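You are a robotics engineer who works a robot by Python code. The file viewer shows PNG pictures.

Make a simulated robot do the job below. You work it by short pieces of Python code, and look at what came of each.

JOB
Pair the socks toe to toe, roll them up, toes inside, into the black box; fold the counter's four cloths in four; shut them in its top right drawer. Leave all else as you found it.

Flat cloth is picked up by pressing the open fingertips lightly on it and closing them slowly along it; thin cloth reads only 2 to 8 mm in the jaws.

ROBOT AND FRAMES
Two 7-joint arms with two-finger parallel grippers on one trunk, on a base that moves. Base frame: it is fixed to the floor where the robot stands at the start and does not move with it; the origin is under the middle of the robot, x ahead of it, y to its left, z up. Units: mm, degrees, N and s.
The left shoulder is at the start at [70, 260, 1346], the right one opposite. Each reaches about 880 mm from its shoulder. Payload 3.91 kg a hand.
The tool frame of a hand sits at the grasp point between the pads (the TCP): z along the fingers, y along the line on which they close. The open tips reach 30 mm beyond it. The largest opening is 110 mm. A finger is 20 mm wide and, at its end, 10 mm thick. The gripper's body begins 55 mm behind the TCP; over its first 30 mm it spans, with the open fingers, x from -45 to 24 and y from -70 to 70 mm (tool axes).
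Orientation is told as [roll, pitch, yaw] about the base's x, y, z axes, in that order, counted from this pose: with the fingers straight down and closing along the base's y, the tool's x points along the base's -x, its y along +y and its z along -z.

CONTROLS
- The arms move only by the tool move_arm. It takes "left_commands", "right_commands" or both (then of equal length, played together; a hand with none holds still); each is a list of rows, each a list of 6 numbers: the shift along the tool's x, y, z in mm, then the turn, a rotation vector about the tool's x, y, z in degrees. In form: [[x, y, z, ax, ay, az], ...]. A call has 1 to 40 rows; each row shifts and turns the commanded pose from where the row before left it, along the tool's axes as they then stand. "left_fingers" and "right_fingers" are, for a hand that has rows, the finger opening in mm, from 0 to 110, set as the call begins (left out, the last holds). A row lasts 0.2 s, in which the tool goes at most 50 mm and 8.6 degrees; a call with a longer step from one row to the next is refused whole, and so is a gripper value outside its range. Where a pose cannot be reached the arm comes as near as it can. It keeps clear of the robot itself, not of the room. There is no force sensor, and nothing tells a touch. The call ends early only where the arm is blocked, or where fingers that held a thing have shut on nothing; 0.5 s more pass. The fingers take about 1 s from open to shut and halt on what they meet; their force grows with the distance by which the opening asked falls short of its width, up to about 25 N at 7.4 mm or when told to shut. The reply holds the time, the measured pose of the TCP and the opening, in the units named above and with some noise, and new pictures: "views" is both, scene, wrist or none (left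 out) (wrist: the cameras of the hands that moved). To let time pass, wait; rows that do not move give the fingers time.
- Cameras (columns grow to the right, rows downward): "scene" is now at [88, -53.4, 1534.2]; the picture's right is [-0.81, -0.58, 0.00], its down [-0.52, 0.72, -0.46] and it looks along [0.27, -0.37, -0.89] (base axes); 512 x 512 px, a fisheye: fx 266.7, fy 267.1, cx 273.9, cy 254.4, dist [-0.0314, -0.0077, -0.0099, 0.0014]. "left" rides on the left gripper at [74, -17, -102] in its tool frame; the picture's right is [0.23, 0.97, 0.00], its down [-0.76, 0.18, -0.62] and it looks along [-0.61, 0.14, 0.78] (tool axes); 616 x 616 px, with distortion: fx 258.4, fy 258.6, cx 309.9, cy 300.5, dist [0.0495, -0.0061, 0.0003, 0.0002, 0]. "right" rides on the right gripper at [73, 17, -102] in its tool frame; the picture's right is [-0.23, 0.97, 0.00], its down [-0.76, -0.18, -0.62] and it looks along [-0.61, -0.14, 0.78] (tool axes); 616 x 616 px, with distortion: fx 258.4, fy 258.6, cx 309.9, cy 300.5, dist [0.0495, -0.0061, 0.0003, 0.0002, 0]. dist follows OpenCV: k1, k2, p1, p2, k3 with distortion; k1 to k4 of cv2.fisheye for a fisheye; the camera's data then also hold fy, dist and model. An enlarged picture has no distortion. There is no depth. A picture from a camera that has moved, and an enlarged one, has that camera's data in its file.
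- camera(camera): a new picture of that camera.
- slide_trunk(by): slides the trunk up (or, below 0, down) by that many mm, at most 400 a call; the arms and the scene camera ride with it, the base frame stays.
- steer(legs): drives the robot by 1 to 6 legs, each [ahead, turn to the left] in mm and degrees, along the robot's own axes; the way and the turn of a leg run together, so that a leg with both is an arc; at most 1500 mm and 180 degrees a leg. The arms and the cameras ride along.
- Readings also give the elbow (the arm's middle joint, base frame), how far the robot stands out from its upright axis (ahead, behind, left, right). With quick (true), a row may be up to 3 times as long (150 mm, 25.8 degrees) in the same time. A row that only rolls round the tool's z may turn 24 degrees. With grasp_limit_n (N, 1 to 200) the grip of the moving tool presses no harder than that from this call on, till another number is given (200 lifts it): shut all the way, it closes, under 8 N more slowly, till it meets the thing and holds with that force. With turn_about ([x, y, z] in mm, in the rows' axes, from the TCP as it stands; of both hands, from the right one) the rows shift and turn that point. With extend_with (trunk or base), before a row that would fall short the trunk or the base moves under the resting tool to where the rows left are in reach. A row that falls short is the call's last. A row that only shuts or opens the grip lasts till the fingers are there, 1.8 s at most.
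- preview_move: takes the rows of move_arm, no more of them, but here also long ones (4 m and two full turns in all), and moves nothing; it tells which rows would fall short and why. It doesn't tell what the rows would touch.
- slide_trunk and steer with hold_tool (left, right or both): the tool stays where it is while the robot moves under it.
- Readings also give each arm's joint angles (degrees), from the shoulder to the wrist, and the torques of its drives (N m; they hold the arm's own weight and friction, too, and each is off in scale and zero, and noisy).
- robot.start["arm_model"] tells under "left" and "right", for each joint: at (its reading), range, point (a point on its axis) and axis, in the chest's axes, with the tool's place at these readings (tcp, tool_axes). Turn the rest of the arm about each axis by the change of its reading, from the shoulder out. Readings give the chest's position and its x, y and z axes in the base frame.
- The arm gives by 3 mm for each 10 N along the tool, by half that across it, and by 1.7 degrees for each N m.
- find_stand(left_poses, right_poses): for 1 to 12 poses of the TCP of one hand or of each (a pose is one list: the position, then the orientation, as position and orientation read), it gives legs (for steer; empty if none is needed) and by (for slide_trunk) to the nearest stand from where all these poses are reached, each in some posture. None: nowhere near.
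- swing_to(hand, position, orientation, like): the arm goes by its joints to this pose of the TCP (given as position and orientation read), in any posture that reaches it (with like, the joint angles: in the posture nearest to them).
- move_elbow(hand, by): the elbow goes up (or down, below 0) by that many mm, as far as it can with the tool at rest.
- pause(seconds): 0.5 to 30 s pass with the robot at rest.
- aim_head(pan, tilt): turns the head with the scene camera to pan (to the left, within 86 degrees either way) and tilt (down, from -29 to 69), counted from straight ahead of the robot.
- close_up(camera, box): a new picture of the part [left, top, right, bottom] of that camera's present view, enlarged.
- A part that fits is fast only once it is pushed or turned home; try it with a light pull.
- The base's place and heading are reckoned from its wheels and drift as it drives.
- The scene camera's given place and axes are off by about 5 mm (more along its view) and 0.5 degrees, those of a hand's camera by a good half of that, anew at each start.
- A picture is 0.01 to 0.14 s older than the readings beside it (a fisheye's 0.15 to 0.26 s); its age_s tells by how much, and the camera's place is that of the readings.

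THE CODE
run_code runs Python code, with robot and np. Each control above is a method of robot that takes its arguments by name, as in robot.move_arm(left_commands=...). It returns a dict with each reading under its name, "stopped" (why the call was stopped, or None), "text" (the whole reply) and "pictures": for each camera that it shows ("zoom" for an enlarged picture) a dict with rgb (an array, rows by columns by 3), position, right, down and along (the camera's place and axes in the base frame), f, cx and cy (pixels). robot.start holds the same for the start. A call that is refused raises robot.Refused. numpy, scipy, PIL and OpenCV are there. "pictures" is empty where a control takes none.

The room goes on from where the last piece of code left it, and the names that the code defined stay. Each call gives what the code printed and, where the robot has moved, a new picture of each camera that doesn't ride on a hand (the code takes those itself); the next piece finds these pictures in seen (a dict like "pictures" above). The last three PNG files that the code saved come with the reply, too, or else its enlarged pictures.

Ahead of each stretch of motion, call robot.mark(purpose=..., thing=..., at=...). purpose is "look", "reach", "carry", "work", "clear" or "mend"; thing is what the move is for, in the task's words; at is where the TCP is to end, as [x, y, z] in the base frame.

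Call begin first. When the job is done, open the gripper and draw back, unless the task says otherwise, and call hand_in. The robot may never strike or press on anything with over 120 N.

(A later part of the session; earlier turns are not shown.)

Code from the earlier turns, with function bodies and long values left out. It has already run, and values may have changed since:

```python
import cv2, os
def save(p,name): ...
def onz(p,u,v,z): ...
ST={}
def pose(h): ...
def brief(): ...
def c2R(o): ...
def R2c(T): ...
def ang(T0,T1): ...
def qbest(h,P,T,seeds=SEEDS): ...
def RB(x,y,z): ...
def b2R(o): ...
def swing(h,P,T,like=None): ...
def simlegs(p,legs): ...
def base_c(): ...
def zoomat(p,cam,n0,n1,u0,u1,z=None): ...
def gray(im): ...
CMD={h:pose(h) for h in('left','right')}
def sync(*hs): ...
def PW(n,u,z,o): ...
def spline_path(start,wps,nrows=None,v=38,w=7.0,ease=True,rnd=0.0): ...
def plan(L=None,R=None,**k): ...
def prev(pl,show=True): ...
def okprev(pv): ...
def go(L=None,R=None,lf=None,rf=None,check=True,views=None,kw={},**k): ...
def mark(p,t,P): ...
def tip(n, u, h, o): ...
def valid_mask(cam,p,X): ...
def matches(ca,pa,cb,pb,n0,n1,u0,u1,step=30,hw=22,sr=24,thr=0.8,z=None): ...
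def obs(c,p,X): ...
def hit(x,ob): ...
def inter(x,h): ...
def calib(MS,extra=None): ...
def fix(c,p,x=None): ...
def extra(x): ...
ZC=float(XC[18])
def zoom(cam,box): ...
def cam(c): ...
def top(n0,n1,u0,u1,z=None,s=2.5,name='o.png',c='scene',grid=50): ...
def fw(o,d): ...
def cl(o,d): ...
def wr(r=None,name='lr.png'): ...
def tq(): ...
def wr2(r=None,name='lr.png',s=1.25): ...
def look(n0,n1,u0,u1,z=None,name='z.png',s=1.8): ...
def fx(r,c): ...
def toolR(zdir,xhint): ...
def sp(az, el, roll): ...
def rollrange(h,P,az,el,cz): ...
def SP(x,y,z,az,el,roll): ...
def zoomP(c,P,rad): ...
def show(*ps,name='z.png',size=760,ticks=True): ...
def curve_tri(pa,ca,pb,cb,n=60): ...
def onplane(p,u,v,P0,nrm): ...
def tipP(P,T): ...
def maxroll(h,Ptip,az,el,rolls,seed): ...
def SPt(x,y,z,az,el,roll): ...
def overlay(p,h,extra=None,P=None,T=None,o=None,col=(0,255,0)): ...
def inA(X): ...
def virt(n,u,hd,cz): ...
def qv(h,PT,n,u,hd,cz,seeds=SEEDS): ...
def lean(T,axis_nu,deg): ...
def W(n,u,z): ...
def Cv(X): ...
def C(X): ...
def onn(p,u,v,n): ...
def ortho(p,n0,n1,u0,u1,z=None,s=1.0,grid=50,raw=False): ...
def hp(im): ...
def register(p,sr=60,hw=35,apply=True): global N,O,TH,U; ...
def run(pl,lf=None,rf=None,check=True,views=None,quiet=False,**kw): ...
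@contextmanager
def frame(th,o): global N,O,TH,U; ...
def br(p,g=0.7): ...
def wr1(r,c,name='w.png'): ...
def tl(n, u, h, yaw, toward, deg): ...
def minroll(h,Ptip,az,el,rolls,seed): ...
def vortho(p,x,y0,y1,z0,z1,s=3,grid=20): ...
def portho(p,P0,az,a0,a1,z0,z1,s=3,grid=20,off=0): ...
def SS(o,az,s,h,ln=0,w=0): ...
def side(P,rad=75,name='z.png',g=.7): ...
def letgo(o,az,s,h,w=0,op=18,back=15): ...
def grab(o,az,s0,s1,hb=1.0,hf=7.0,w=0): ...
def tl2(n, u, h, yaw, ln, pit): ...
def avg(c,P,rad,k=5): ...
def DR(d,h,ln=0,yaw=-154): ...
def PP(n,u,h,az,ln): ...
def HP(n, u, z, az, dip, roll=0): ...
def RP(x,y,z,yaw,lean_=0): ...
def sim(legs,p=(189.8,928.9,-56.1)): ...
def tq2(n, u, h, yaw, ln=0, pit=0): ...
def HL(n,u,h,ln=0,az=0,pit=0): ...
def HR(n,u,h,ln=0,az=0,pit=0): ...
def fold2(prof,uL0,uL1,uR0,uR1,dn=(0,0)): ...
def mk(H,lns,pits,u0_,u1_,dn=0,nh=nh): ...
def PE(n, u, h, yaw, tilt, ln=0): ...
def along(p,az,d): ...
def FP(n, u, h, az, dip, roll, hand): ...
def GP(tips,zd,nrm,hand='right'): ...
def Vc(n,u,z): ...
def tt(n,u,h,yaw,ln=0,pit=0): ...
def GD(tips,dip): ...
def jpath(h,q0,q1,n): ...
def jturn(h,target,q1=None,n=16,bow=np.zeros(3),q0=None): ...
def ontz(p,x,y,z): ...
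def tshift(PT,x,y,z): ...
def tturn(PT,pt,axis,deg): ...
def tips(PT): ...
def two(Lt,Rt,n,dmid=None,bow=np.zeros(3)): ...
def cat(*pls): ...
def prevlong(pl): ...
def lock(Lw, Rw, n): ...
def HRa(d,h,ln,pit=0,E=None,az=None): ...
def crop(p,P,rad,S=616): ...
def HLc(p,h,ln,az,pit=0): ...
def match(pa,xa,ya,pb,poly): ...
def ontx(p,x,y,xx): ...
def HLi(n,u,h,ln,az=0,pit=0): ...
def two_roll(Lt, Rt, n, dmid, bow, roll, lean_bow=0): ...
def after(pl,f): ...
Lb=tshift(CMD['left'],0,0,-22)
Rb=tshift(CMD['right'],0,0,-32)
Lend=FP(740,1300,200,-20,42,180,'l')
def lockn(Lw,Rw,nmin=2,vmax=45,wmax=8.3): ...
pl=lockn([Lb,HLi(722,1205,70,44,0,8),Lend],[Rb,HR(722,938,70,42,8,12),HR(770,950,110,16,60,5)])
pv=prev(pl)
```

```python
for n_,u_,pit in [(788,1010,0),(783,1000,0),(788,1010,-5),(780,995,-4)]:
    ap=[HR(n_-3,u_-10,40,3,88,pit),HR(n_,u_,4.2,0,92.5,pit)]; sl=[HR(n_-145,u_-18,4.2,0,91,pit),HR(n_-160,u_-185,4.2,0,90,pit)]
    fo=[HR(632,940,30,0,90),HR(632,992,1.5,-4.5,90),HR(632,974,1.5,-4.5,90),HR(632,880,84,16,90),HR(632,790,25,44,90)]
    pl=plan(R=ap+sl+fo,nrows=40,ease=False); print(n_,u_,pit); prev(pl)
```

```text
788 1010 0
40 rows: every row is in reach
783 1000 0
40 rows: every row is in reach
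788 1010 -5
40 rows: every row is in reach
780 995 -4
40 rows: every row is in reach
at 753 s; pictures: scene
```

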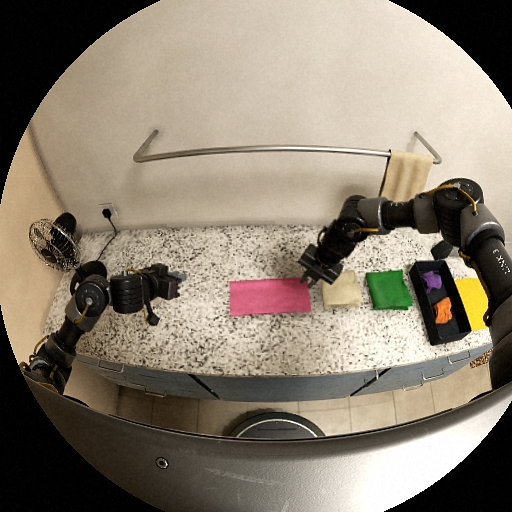

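```python
mark('reach','pink cloth',HR(788,1010,4.2,0,92.5))
go(R=[HR(785,1000,40,3,88),HR(788,1010,4.0,0,92.5)],rf=100,v=26)
mark('carry','pink cloth',HR(628,825,4.2,0,90))
go(R=HR(738,1004,4.0,0,92),nrows=4)
zs=top(560,900,850,1220,z=ZC+8,s=2.2)
```

```text
right tips [ 786.2 1010.1    7.5] err [-1.7  0.1  3.5] 0.2 open 99.6 q [  57  -15  -39    6  -43  -52 -112]
  right tips [ 737.5 1004.5    7. ] err [-0.6  0.4  3. ] 0.3 open 99.6 q [ 49  -5 -52  36 -68 -53 -77]
at 758 s; pictures: scene, o.png
```

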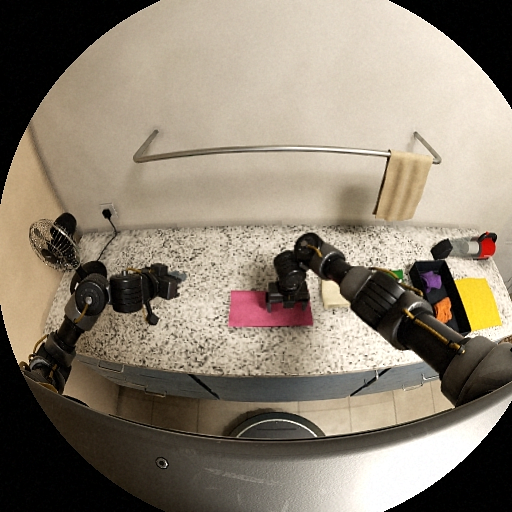

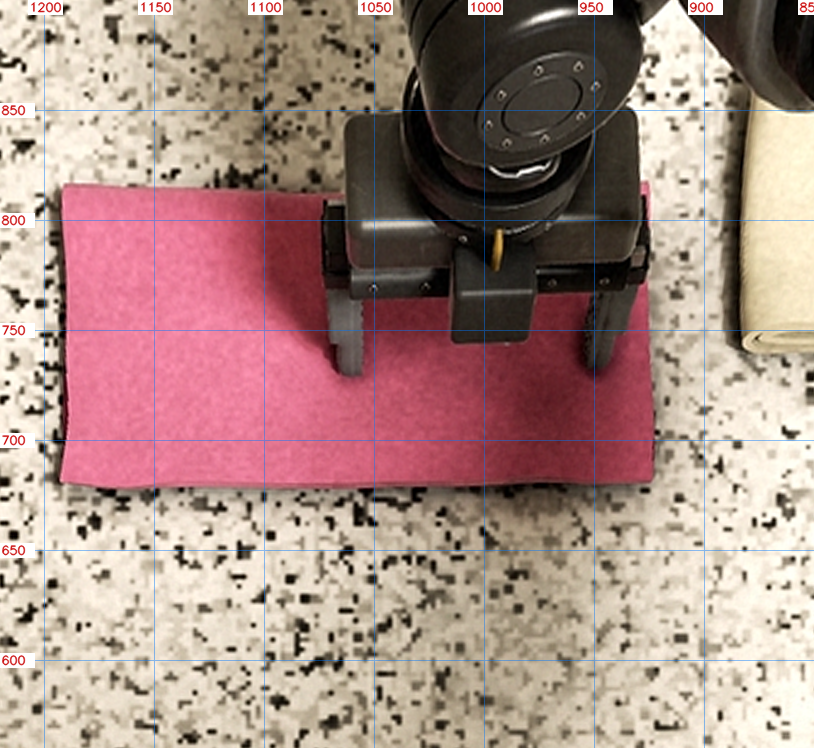

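```python
go(R=[HR(655,992,3.6,0,92),HR(634,950,3.6,0,92),HR(632,826,3.6,0,92)],v=26)
zs=top(520,800,690,1070,z=ZC+8,s=2.2)
```

```text
right tips [631.8 826.9   6.8] err [-0.3  0.8  3.2] 0.4 open 99.6 q [ 53  29 -87  88 -71 -31 -40]
at 760 s; pictures: scene, o.png
```

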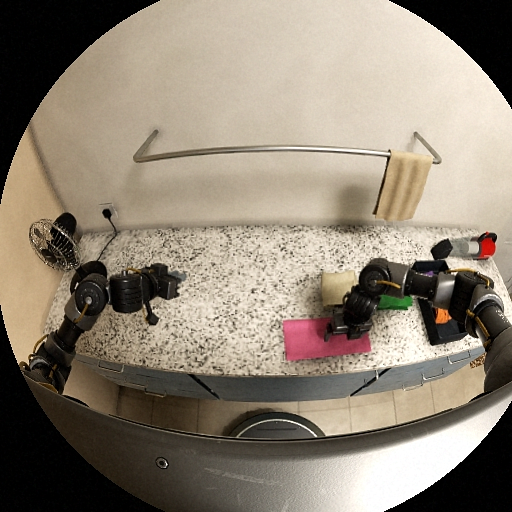

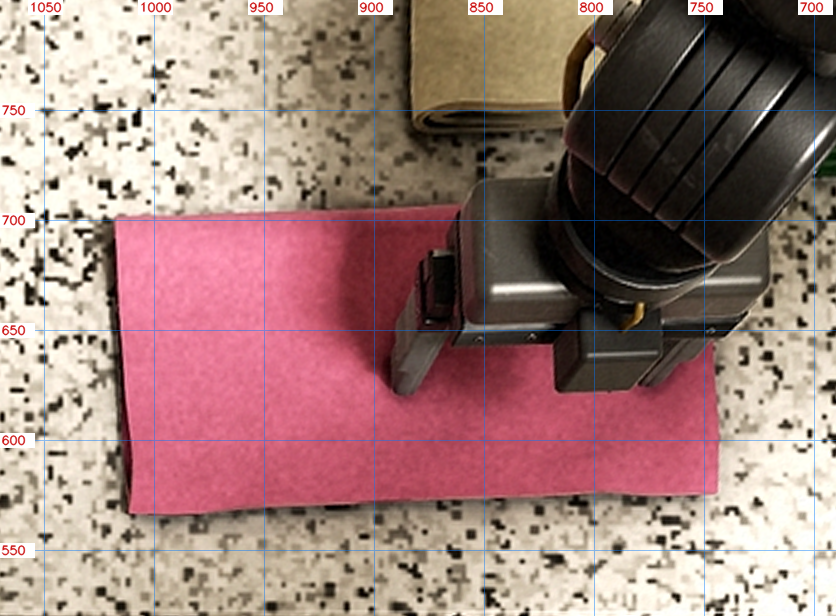

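```python
E=(634,1014); AZ=92
fo=[HRa(37,1.5,-4.5),HRa(55,30,0),HRa(90,62,8),HRa(133,84,16),HRa(170,68,28),HRa(200,42,38),HRa(222,25,44)]
ap=[HRa(185,22,0),HRa(110,38,-1),HRa(25,26,-4),HRa(19,12,-4.5),HRa(19,1.2,-4.5)]
pv=prev(plan(R=ap+fo,nrows=36,ease=False))
assert okprev(pv)
mark('reach','pink cloth, left end',ap[-1])
go(R=ap[:2],nrows=4)
go(R=ap[2:],rf=54,nrows=8)
zr=avg('right',tips(pose('right')),70,2); zs=avg('scene',tips(pose('right')),80,3); show(zs,zr,name='a.png')
```

```text
36 rows: every row is in reach
  right tips [636.8 903.7  39.7] err [-1.2 -0.4  1.7] 0.3 open 99.6 q [  64   18 -101   89  -71  -25  -23]
  right tips [633.8 994.6   4.2] err [-0.9 -0.4  3. ] 0.1 open 53.6 q [  62    0 -107   71  -70  -22  -20]
at 764 s; pictures: scene, a.png
```

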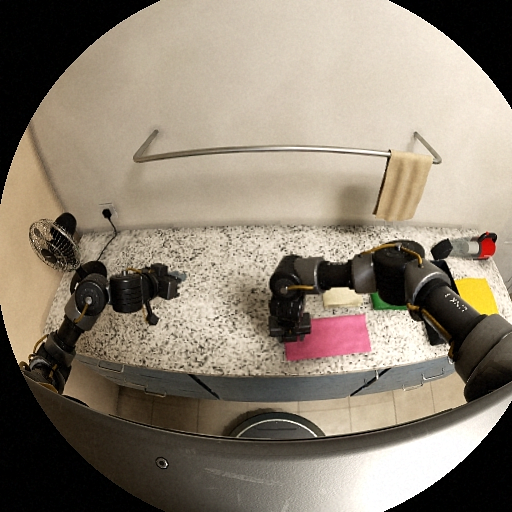

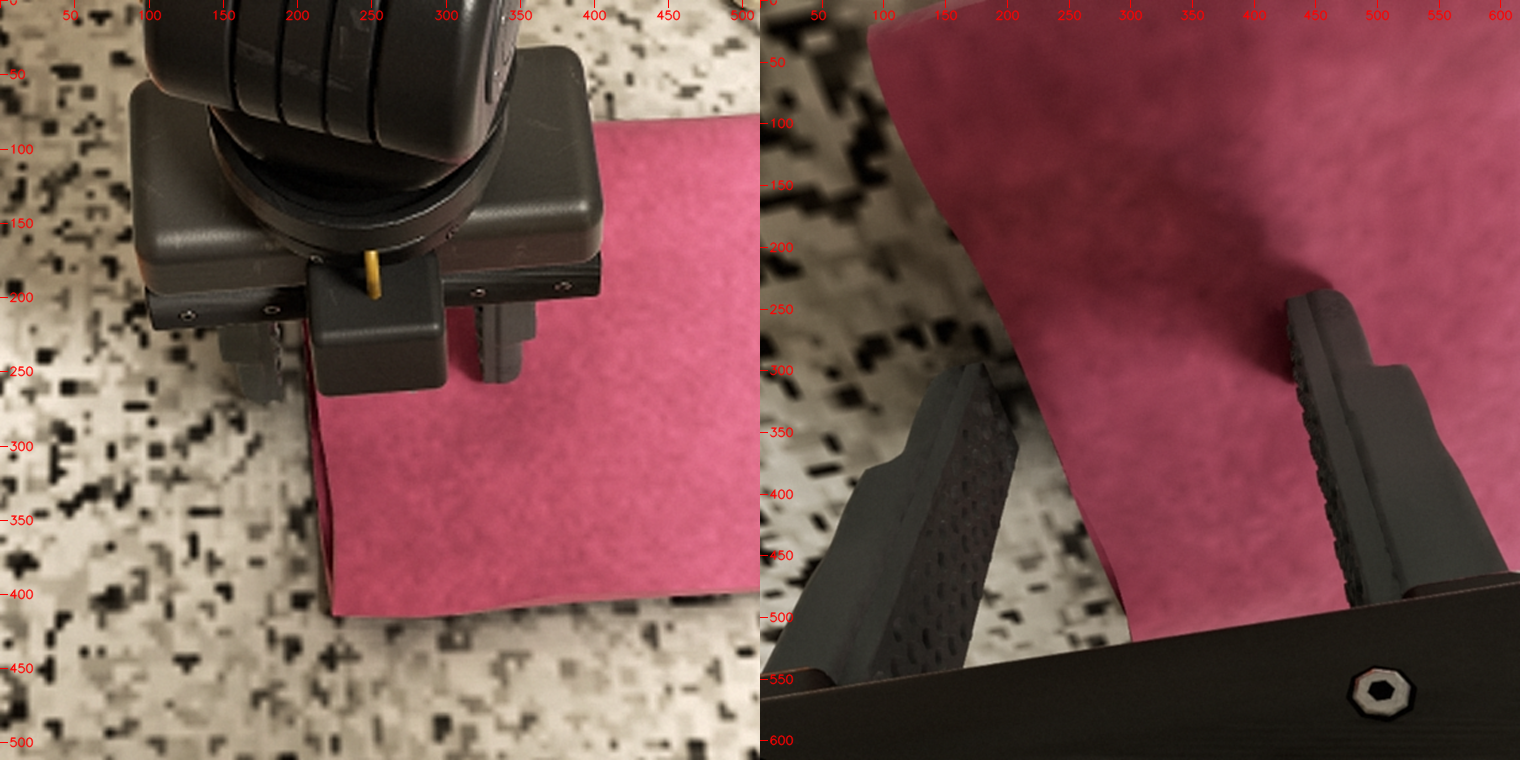

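```python
go(R=[HRa(22,0,-4.5),HRa(37,0.2,-4.5)],rf=0,nrows=5,kw=dict(grasp_limit_n=20))
zr=avg('right',tips(pose('right')),70,2); zs=avg('scene',tips(pose('right')),80,3); show(zs,zr,name='a.png')
```

```text
right tips [634.  977.5   4.8] err [-1.3  0.4  4.6] 0.2 open 10.8 q [  63    3 -107   74  -69  -23  -21]
at 765 s; pictures: scene, a.png
```

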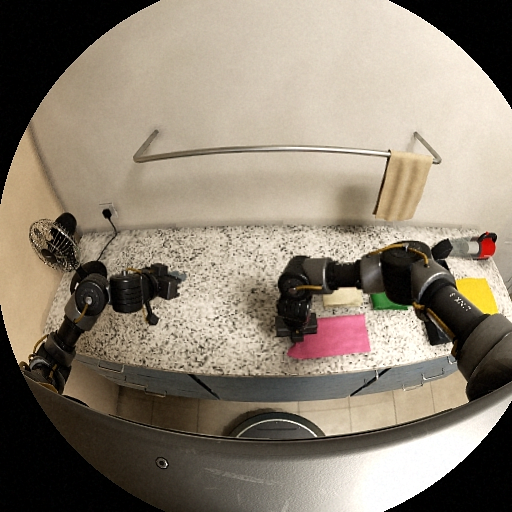

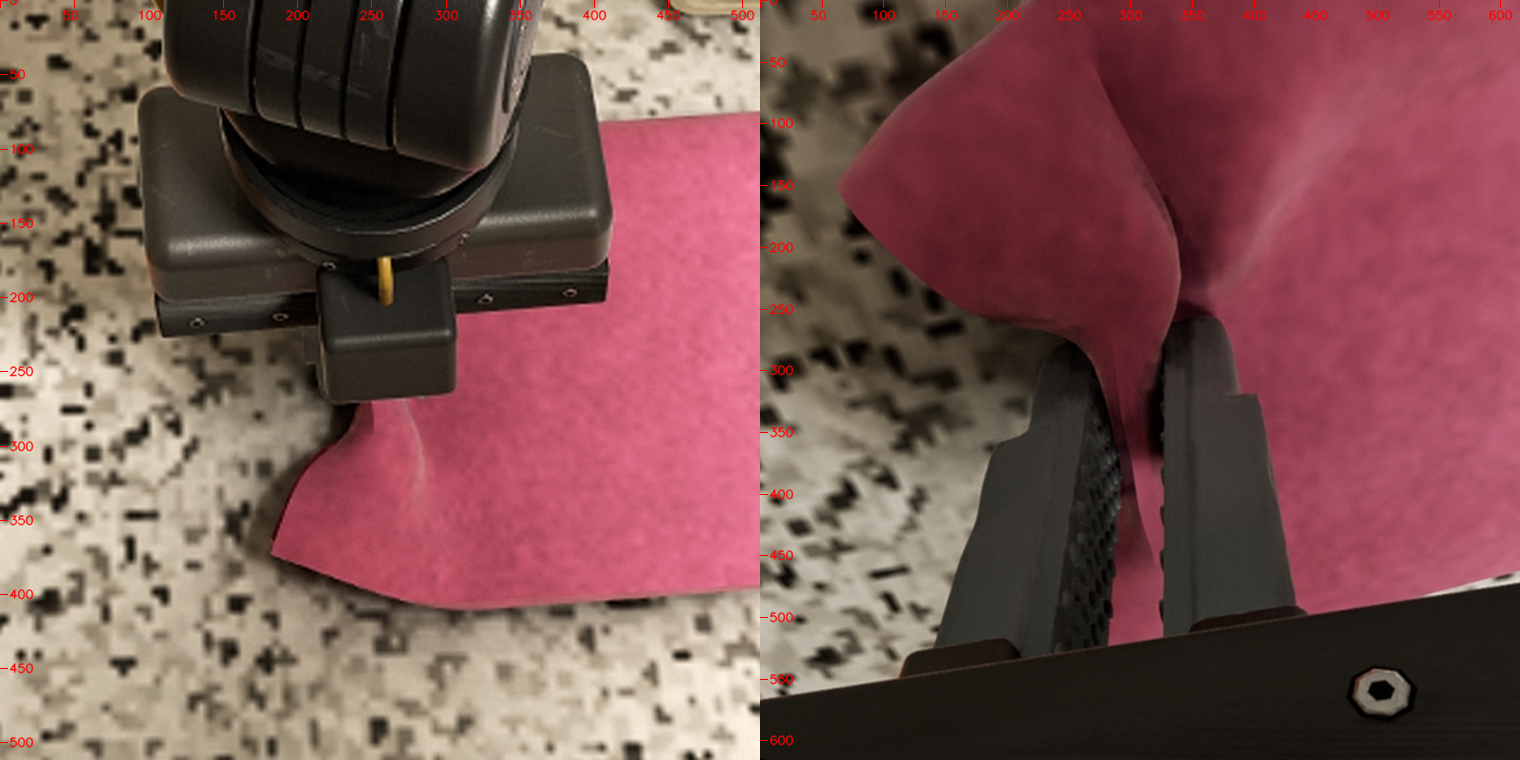

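```python
mark('work','pink cloth, second fold',HRa(228,24,44))
go(R=[HRa(55,29,0),HRa(90,61,8),HRa(135,83,16),HRa(173,67,28),HRa(205,42,38),HRa(222,27,43)],v=22)
zs=avg('scene',W(640,820,ZC+20),130,3); zr=cam('right'); show(zs,zr,name='a.png')
```

```text
right tips [641.2 791.4  28.5] err [-0.5 -0.8  1.4] 0.3 open 7.6 q [ 52  48 -94  78 -35  22 -66]
at 769 s; pictures: scene, a.png
```

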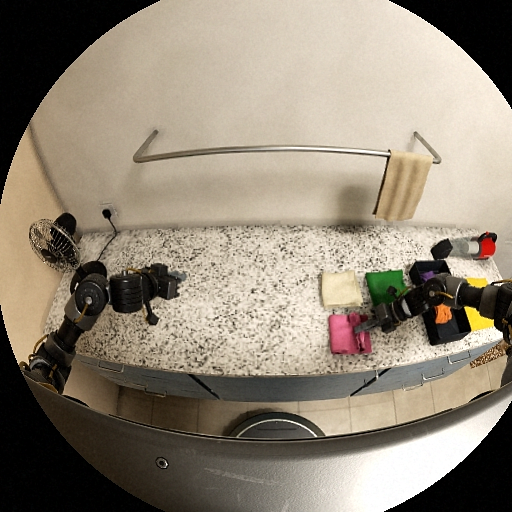

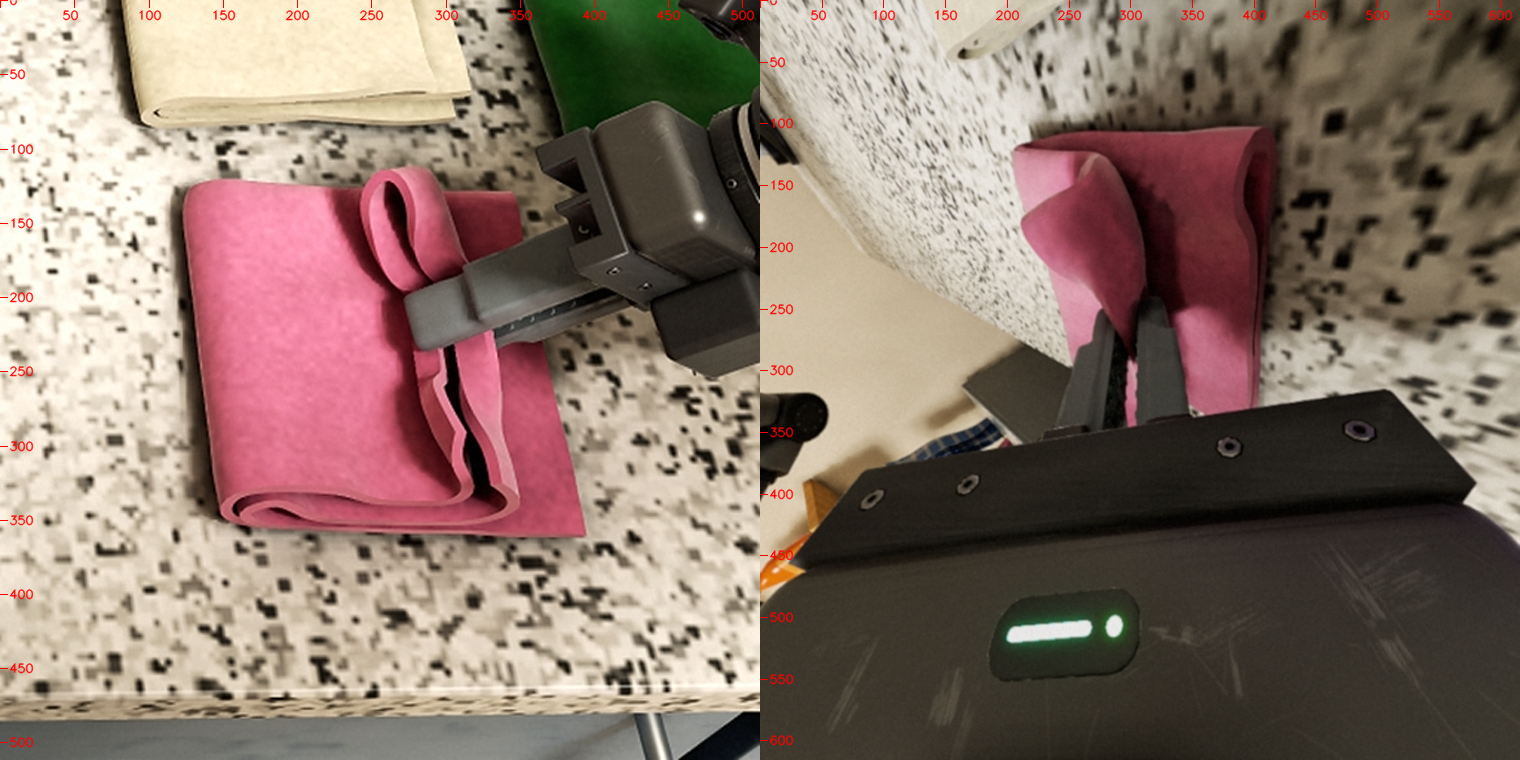

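```python
go(R=HRa(229,23,44),nrows=2)
mark('clear','pink cloth',HRa(285,110,30))
go(R=HRa(230,28,44),rf=28,nrows=2)
go(R=[tshift(CMD['right'],0,0,-45),HRa(285,115,30)],v=22)
zs=avg('scene',W(640,820,ZC+20),130,3); zy=avg('scene',W(700,200,ZC),220,4); show(zs,zy,name='a.png')
```

```text
right tips [641.7 784.4  24.3] err [-0.4 -0.7  1.3] 0.3 open 8.0 q [ 51  48 -94  76 -34  25 -68]
  right tips [641.8 783.2  29.2] err [-0.3 -0.9  1.2] 0.3 open 28.0 q [ 52  48 -94  77 -35  24 -68]
  right tips [643.4 727.8 116. ] err [-0.5 -1.4  1. ] 0.3 open 28.0 q [ 66  58 -96  95 -48  11 -59]
at 772 s; pictures: scene, a.png
```

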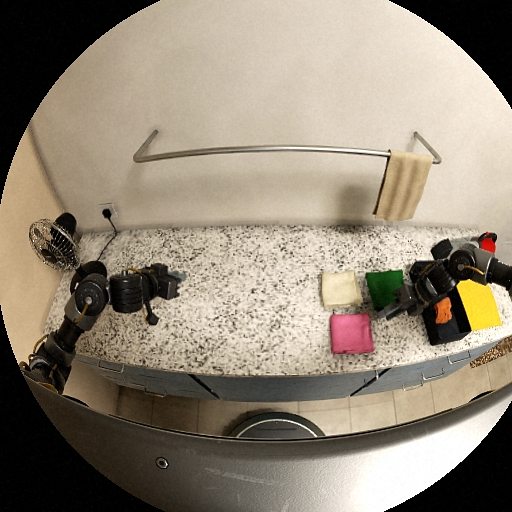

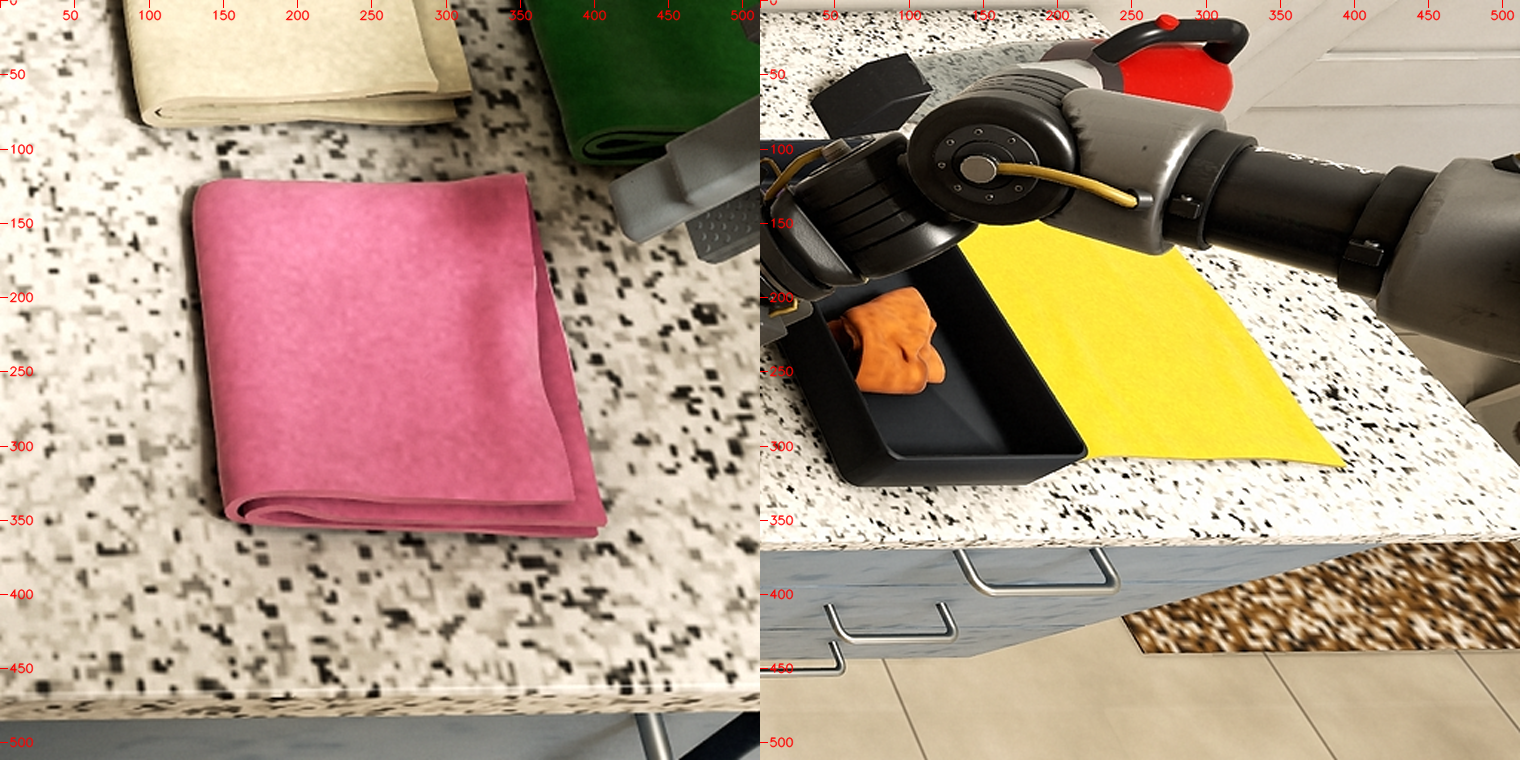

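```python
print(C(onz(zy,393,313,ZC+2)),C(onz(zy,222,308,ZC+2)),C(onz(zy,280,170,ZC+2)))
cz=ST['chest position'][2]
for yaw,tilt,ln in [(0,0,2),(0,10,2),(0,20,2),(0,30,2)]:
    p=PE(605,305,1,yaw,tilt,ln); Q,mg=qv('right',[p],194,1040,0,cz); print('A',yaw,tilt,Q[0].round(),mg.round())
for tilt in (0,10,20,30):
    p=PE(600,300,1,-90,tilt,0); Q,mg=qv('right',[p],194,1040,0,cz); print('B',tilt,Q[0].round(),mg.round())
for p in [HR(680,240,300,40,-30),HR(680,260,440,55,-30),HR(700,500,445,55,-10),HR(750,750,430,45,0,15),HR(820,960,392,35,0,30)]:
    Q,mg=qv('right',[p],194,1040,0,cz); print(Q[0].round(),mg.round())
```

```text
[574.2  81.  842.7] [583.6 293.7 842.7] [783.3  76.8 842.7]
A 0 0 [ 39.  41.  41.  10.  -0. -66. -55.] [8.]
A 0 10 [ 26.  36.  55.  31. -22. -71. -42.] [29.]
A 0 20 [ 21.  36.  64.  34. -37. -65. -34.] [32.]
A 0 30 [ 18.  65. -54.  43. -23.  21.  66.] [41.]
B 0 [ 34.  38.  44.  22.   3. -70.  32.] [20.]
B 10 [ 30.  28.  46.  38.  30. -68.   9.] [36.]
B 20 [ 14.  36.  24.  51. -23. -68.  80.] [47.]
B 30 [  9.  34.  14.  59.  -5. -67.  75.] [48.]
[ 47.  90. -59.  78. -40. -10.  16.] [44.]
[ 57. 101. -58.  96. -38. -18.  21.] [46.]
[ 60.  94. -51. 128. -54. -29.  35.] [16.]
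[104.  60. -91. 133. -68. -27.  75.] [11.]
[ 92.  32. -85. 109. -60. -25.  80.] [24.]
at 772 s; pictures: none, as the robot has not moved
```

```python
g=PE(600,298,1,-90,12,-2); pr=tshift(g,0,0,-70)
mid=tl2(625,520,150,225,0,0)
pl=plan(R=[mid,pr],w=7.4); pv=prev({'right':pl['right']+[g]})
for P,T in pl['right'][::2]: print((C(P+30*T[:,2])-[0,0,ZC]).round(),(C(P+T@[85,17,-102])-[0,0,ZC]).round(),R2c(T))
if okprev(pv):
    mark('reach','yellow cloth, corner',g); run(pl,rf=46)
    r=cam('right'); zr=avg('right',W(600,290,ZC),90,3); show(r,zr,name='a.png'); brief()
```

```text
17 rows: every row is in reach
[642. 711. 118.] [732. 644. 229.] [ -27.4    0.9 -174.2]
[637. 670. 124.] [731. 627. 244.] [ -21.6    2.3 -165.8]
[633. 620. 132.] [725. 608. 260.] [ -14.3    2.9 -155.6]
[628. 562. 142.] [711. 586. 275.] [  -5.9    1.8 -143.6]
[622. 499. 142.] [692. 555. 272.] [   0.2   -1.3 -130.4]
[615. 434. 117.] [673. 513. 241.] [   0.3   -5.1 -116.5]
[609. 379.  96.] [652. 475. 215.] [  -0.3   -8.4 -104.6]
[604. 333.  79.] [633. 440. 192.] [ -1.4 -10.9 -94.6]
  right tips [602.6 311.7  70.6] err [ 0.1 -1.  -0.9] 0.3 open 45.6 q [  79   60 -136   56  -41   11 -172]
t 775.7 stop None base [ 194.2 1039.7] -0.1 chest z 1419.9 out [550.0, 280.0, 600.0, 750.0]
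left nuz [ 718.3 1307.7 1062. ] rpy [  0.  -47.6 -19.5] open 15.6 q [ 17.2  44.5 -26.2 120.1 -47.9 -49.3  78.8] elb [ 378.4 1556.3 1161. ]
right nuz [603.6 317.8 940.7] rpy [ -1.9 -11.7 -89.9] open 45.6 q [  78.8   60.5 -136.1   56.4  -40.8   10.8 -171.9] elb [ 456.5  461.1 1358. ]
at 776 s; pictures: scene, a.png
```

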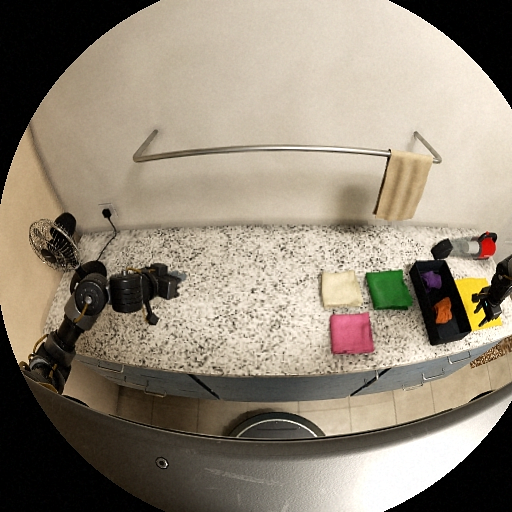

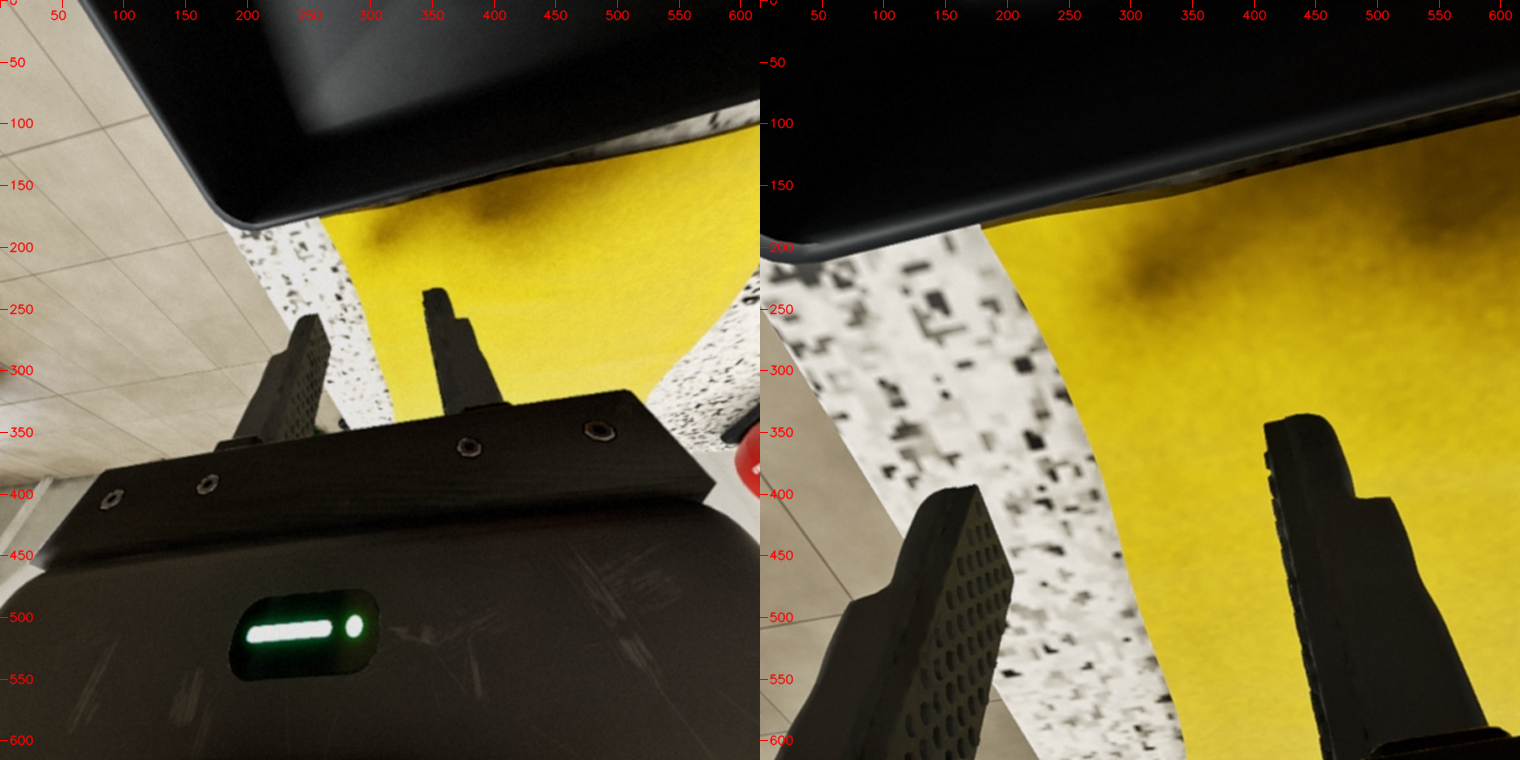

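```python
for nm,x,y in [('corner',178,183),('near',205,228),('near',235,285),('near',280,400),('left',330,159),('left',615,92)]: print(nm,C(onz(zr,x,y,ZC+3)))
for x,y in [(40,212),(178,180),(400,125)]: print('rim',C(onz(zr,x,y,ZC+65)))
print(C(onz(r,615,105,ZC+3)),C(onz(r,615,215,ZC+3)))
```

```text
corner [576.7 333.4 843.7]
near [579.1 320.6 843.7]
near [581.5 302.7 843.7]
near [582.5 258.9 843.7]
left [615.1 330.2 843.7]
left [682.2 329.6 843.7]
rim [569.8 359.9 905.7]
rim [594.5 359.5 905.7]
rim [631.2 359.4 905.7]
[785.6 320.6 843.7] [831.  238.1 843.7]
at 776 s; pictures: none, as the robot has not moved
```

```python
g=PE(595.5,311,1.8,-90,12,2.5)
pl=plan(R=[tshift(g,0,0,-25),g],v=16); pv=prev({'right':pl['right']+[PE(614,311,1.8,-90,12,2.5)]})
assert okprev(pv); run(pl)
zr=avg('right',tips(pose('right')),60,2); show(zr,name='a.png')
```

```text
7 rows: every row is in reach
  right tips [596.7 310.8   3.9] err [ 1.1 -0.3  0.1] 0.3 open 45.6 q [  65   58 -133   49  -27   12 -169]
at 777 s; pictures: scene, a.png
```

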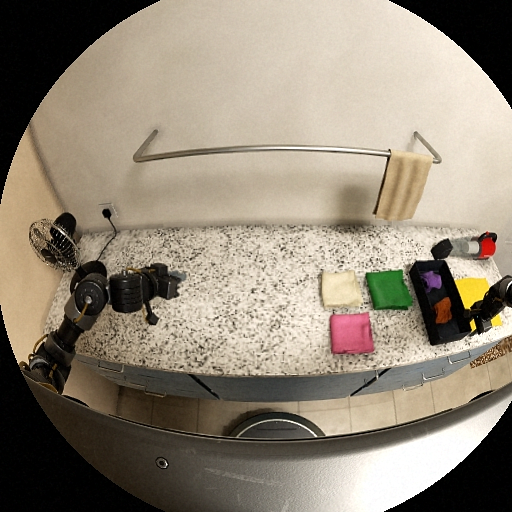

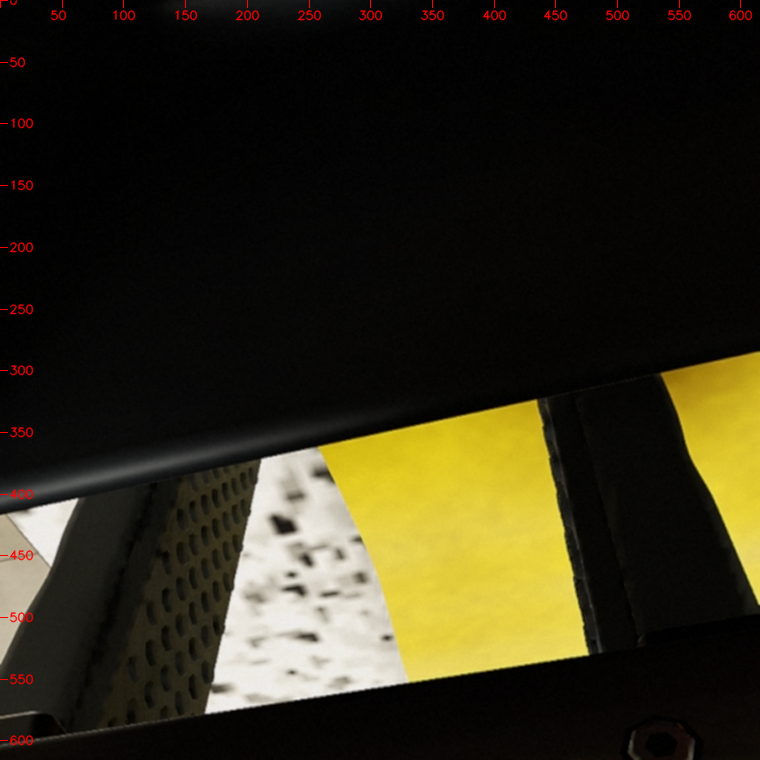

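```python
go(R=PE(595,311,0.5,-90,12,2.5),nrows=1)
go(R=PE(613,311,0.5,-90,12,2.5),rf=0,nrows=5,kw=dict(grasp_limit_n=20))
zr=avg('right',tips(pose('right')),60,2); show(zr,name='a.png')
```

```text
right tips [596.2 311.1   3.3] err [ 1.  -0.1  0.8] 0.4 open 46.0 q [  65   58 -133   49  -27   11 -169]
  right tips [613.4 310.9   3.9] err [ 0.3 -0.1  1.3] 0.2 open 4.8 q [  64   55 -133   44  -28   14 -168]
at 779 s; pictures: scene, a.png
```

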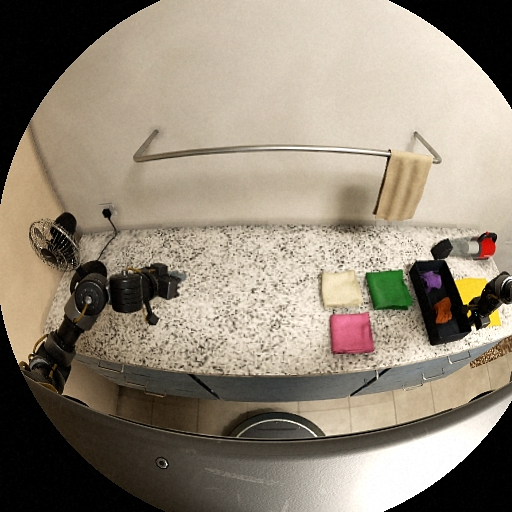

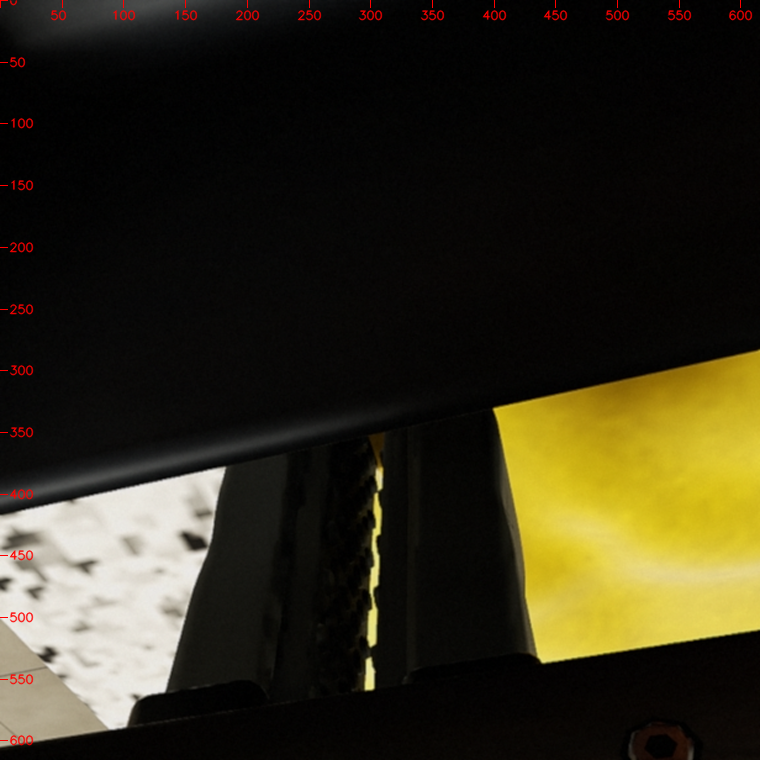

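```python
def TL(n,u,h,yaw,azl,ln):
    a=np.radians(azl); T=lean(c2R([0,0,yaw]),(np.sin(a),-np.cos(a)),ln); return tipP(W(n,u,ZC+h),T)
w1=TL(625,297,80,268,-85,13); w2=TL(670,255,240,250,-55,25); w3=TL(680,290,425,210,-35,45); w4=TL(700,520,442,160,-5,50); w5=TL(760,780,425,115,20,45); w6=HR(820,960,388,35,0,30)
pl=plan(R=[w1,w2,w3,w4,w5,w6],nrows=40); prev(pl)
mark('carry','yellow cloth',w6)
go(R=[w1,w2],v=26)
r=cam('right'); zr=avg('right',tips(pose('right')),50,2); show(r,zr,name='a.png')
```

```text
40 rows: every row is in reach
  right tips [670.7 254.1 238.9] err [ 0.7 -1.2 -1. ] 0.6 open 4.8 q [ 103   74 -129   66  -51   -5 -166]
at 784 s; pictures: scene, a.png
```

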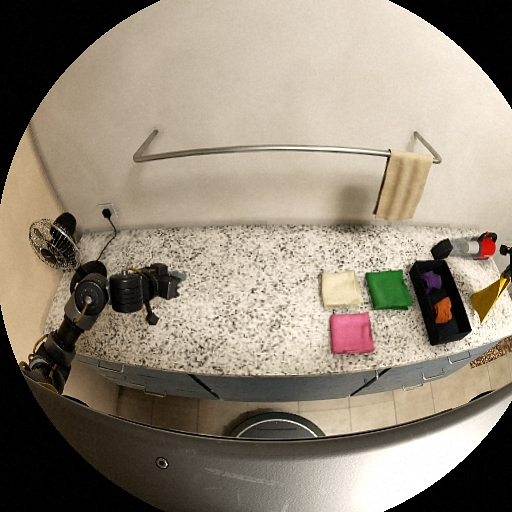

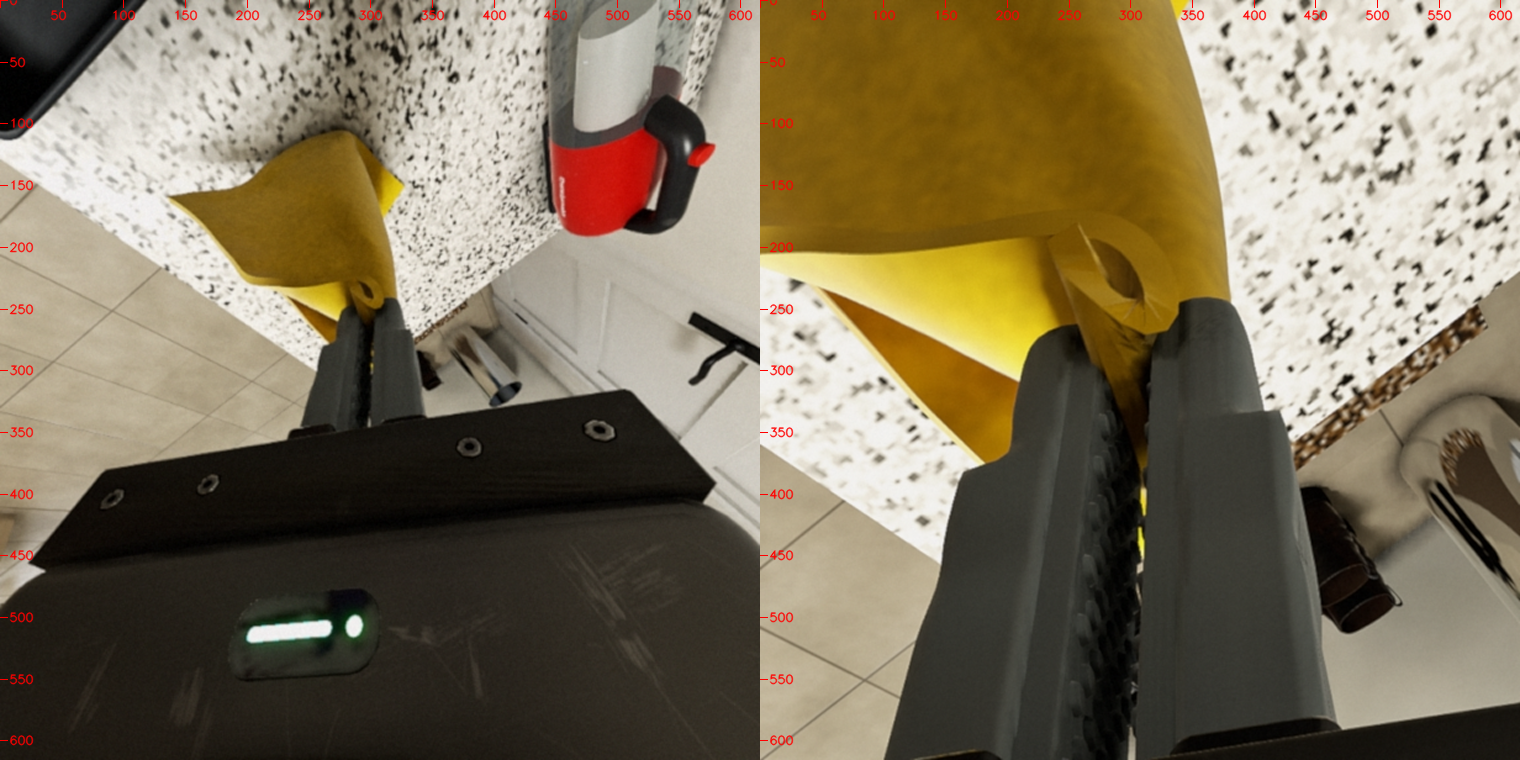

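```python
w3=TL(680,280,425,235,-40,42); w4=TL(700,520,442,220,-5,46); w5=TL(750,780,425,208,25,44); w6=TL(790,975,388,200,40,42)
pl=plan(R=[w3,w4,w5,w6],nrows=32); pv=prev(pl)
if okprev(pv):
    mark('carry','yellow cloth',w6); run(pl); robot.pause(seconds=2)
    zs=zoomP('scene',W(790,990,ZC+220),220); l=cam('left'); show(zs,l,name='a.png'); brief()
```

```text
32 rows: every row is in reach
  right tips [789.3 972.8 390.1] err [-0.8 -2.3  2. ] 0.3 open 4.4 q [ 108   29 -109  114  -43  -19  -29]
t 793.7 stop None base [ 194.2 1039.7] -0.1 chest z 1420.0 out [610.0, 280.0, 600.0, 490.0]
left nuz [ 718.6 1307.5 1061.9] rpy [  0.  -47.6 -19.5] open 15.6 q [ 17.2  44.6 -26.3 120.1 -47.7 -49.2  78.8] elb [ 377.7 1557.  1162. ]
right nuz [ 773.9  959.8 1253. ] rpy [ -17.4   39.1 -166.2] open 4.4 q [ 107.5   28.9 -108.8  113.8  -43.4  -18.9  -29.3] elb [ 594.1  621.2 1514. ]
at 797 s; pictures: scene, a.png
```

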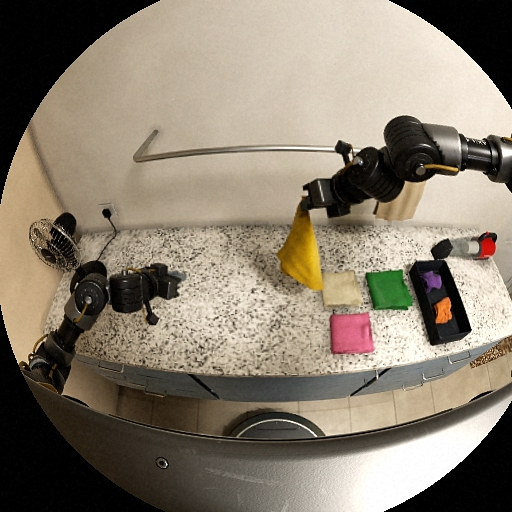

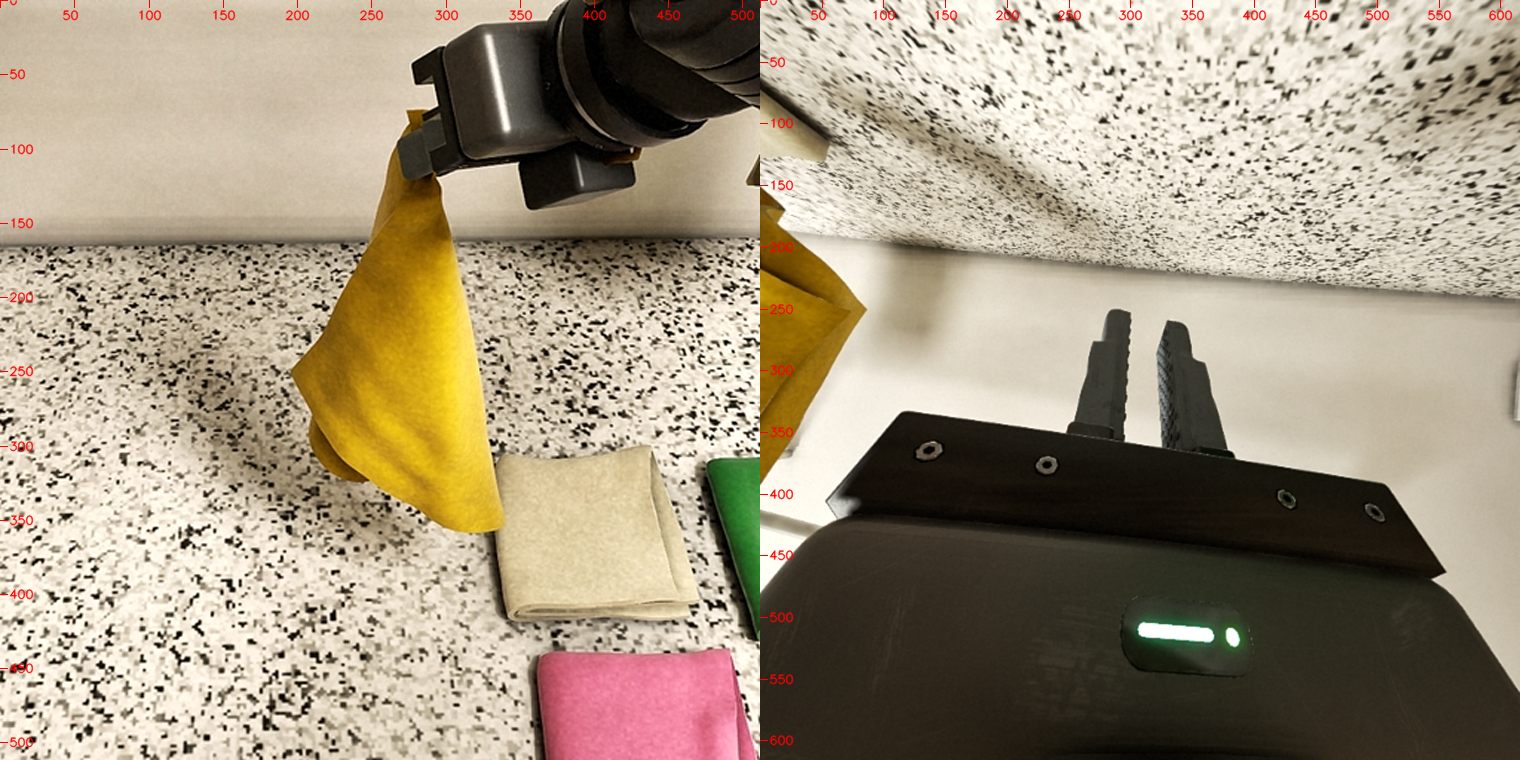

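```python
ims=[]
for i in range(4):
    robot.pause(seconds=0.7); a=zoom('left',[0,170,160,330]); b=zoomP('scene',W(800,1020,ZC+190),110)
    ims.append(np.vstack([cv2.resize(b['rgb'],(330,330)),cv2.resize(a['rgb'],(330,330))]))
save(np.hstack(ims),'b.png')
zs=zoomP('scene',W(800,1020,ZC+190),110); zl=zoom('left',[0,170,160,330]); show(zs,zl,name='a.png')
```

```text
at 803 s; pictures: scene, b.png, a.png
```

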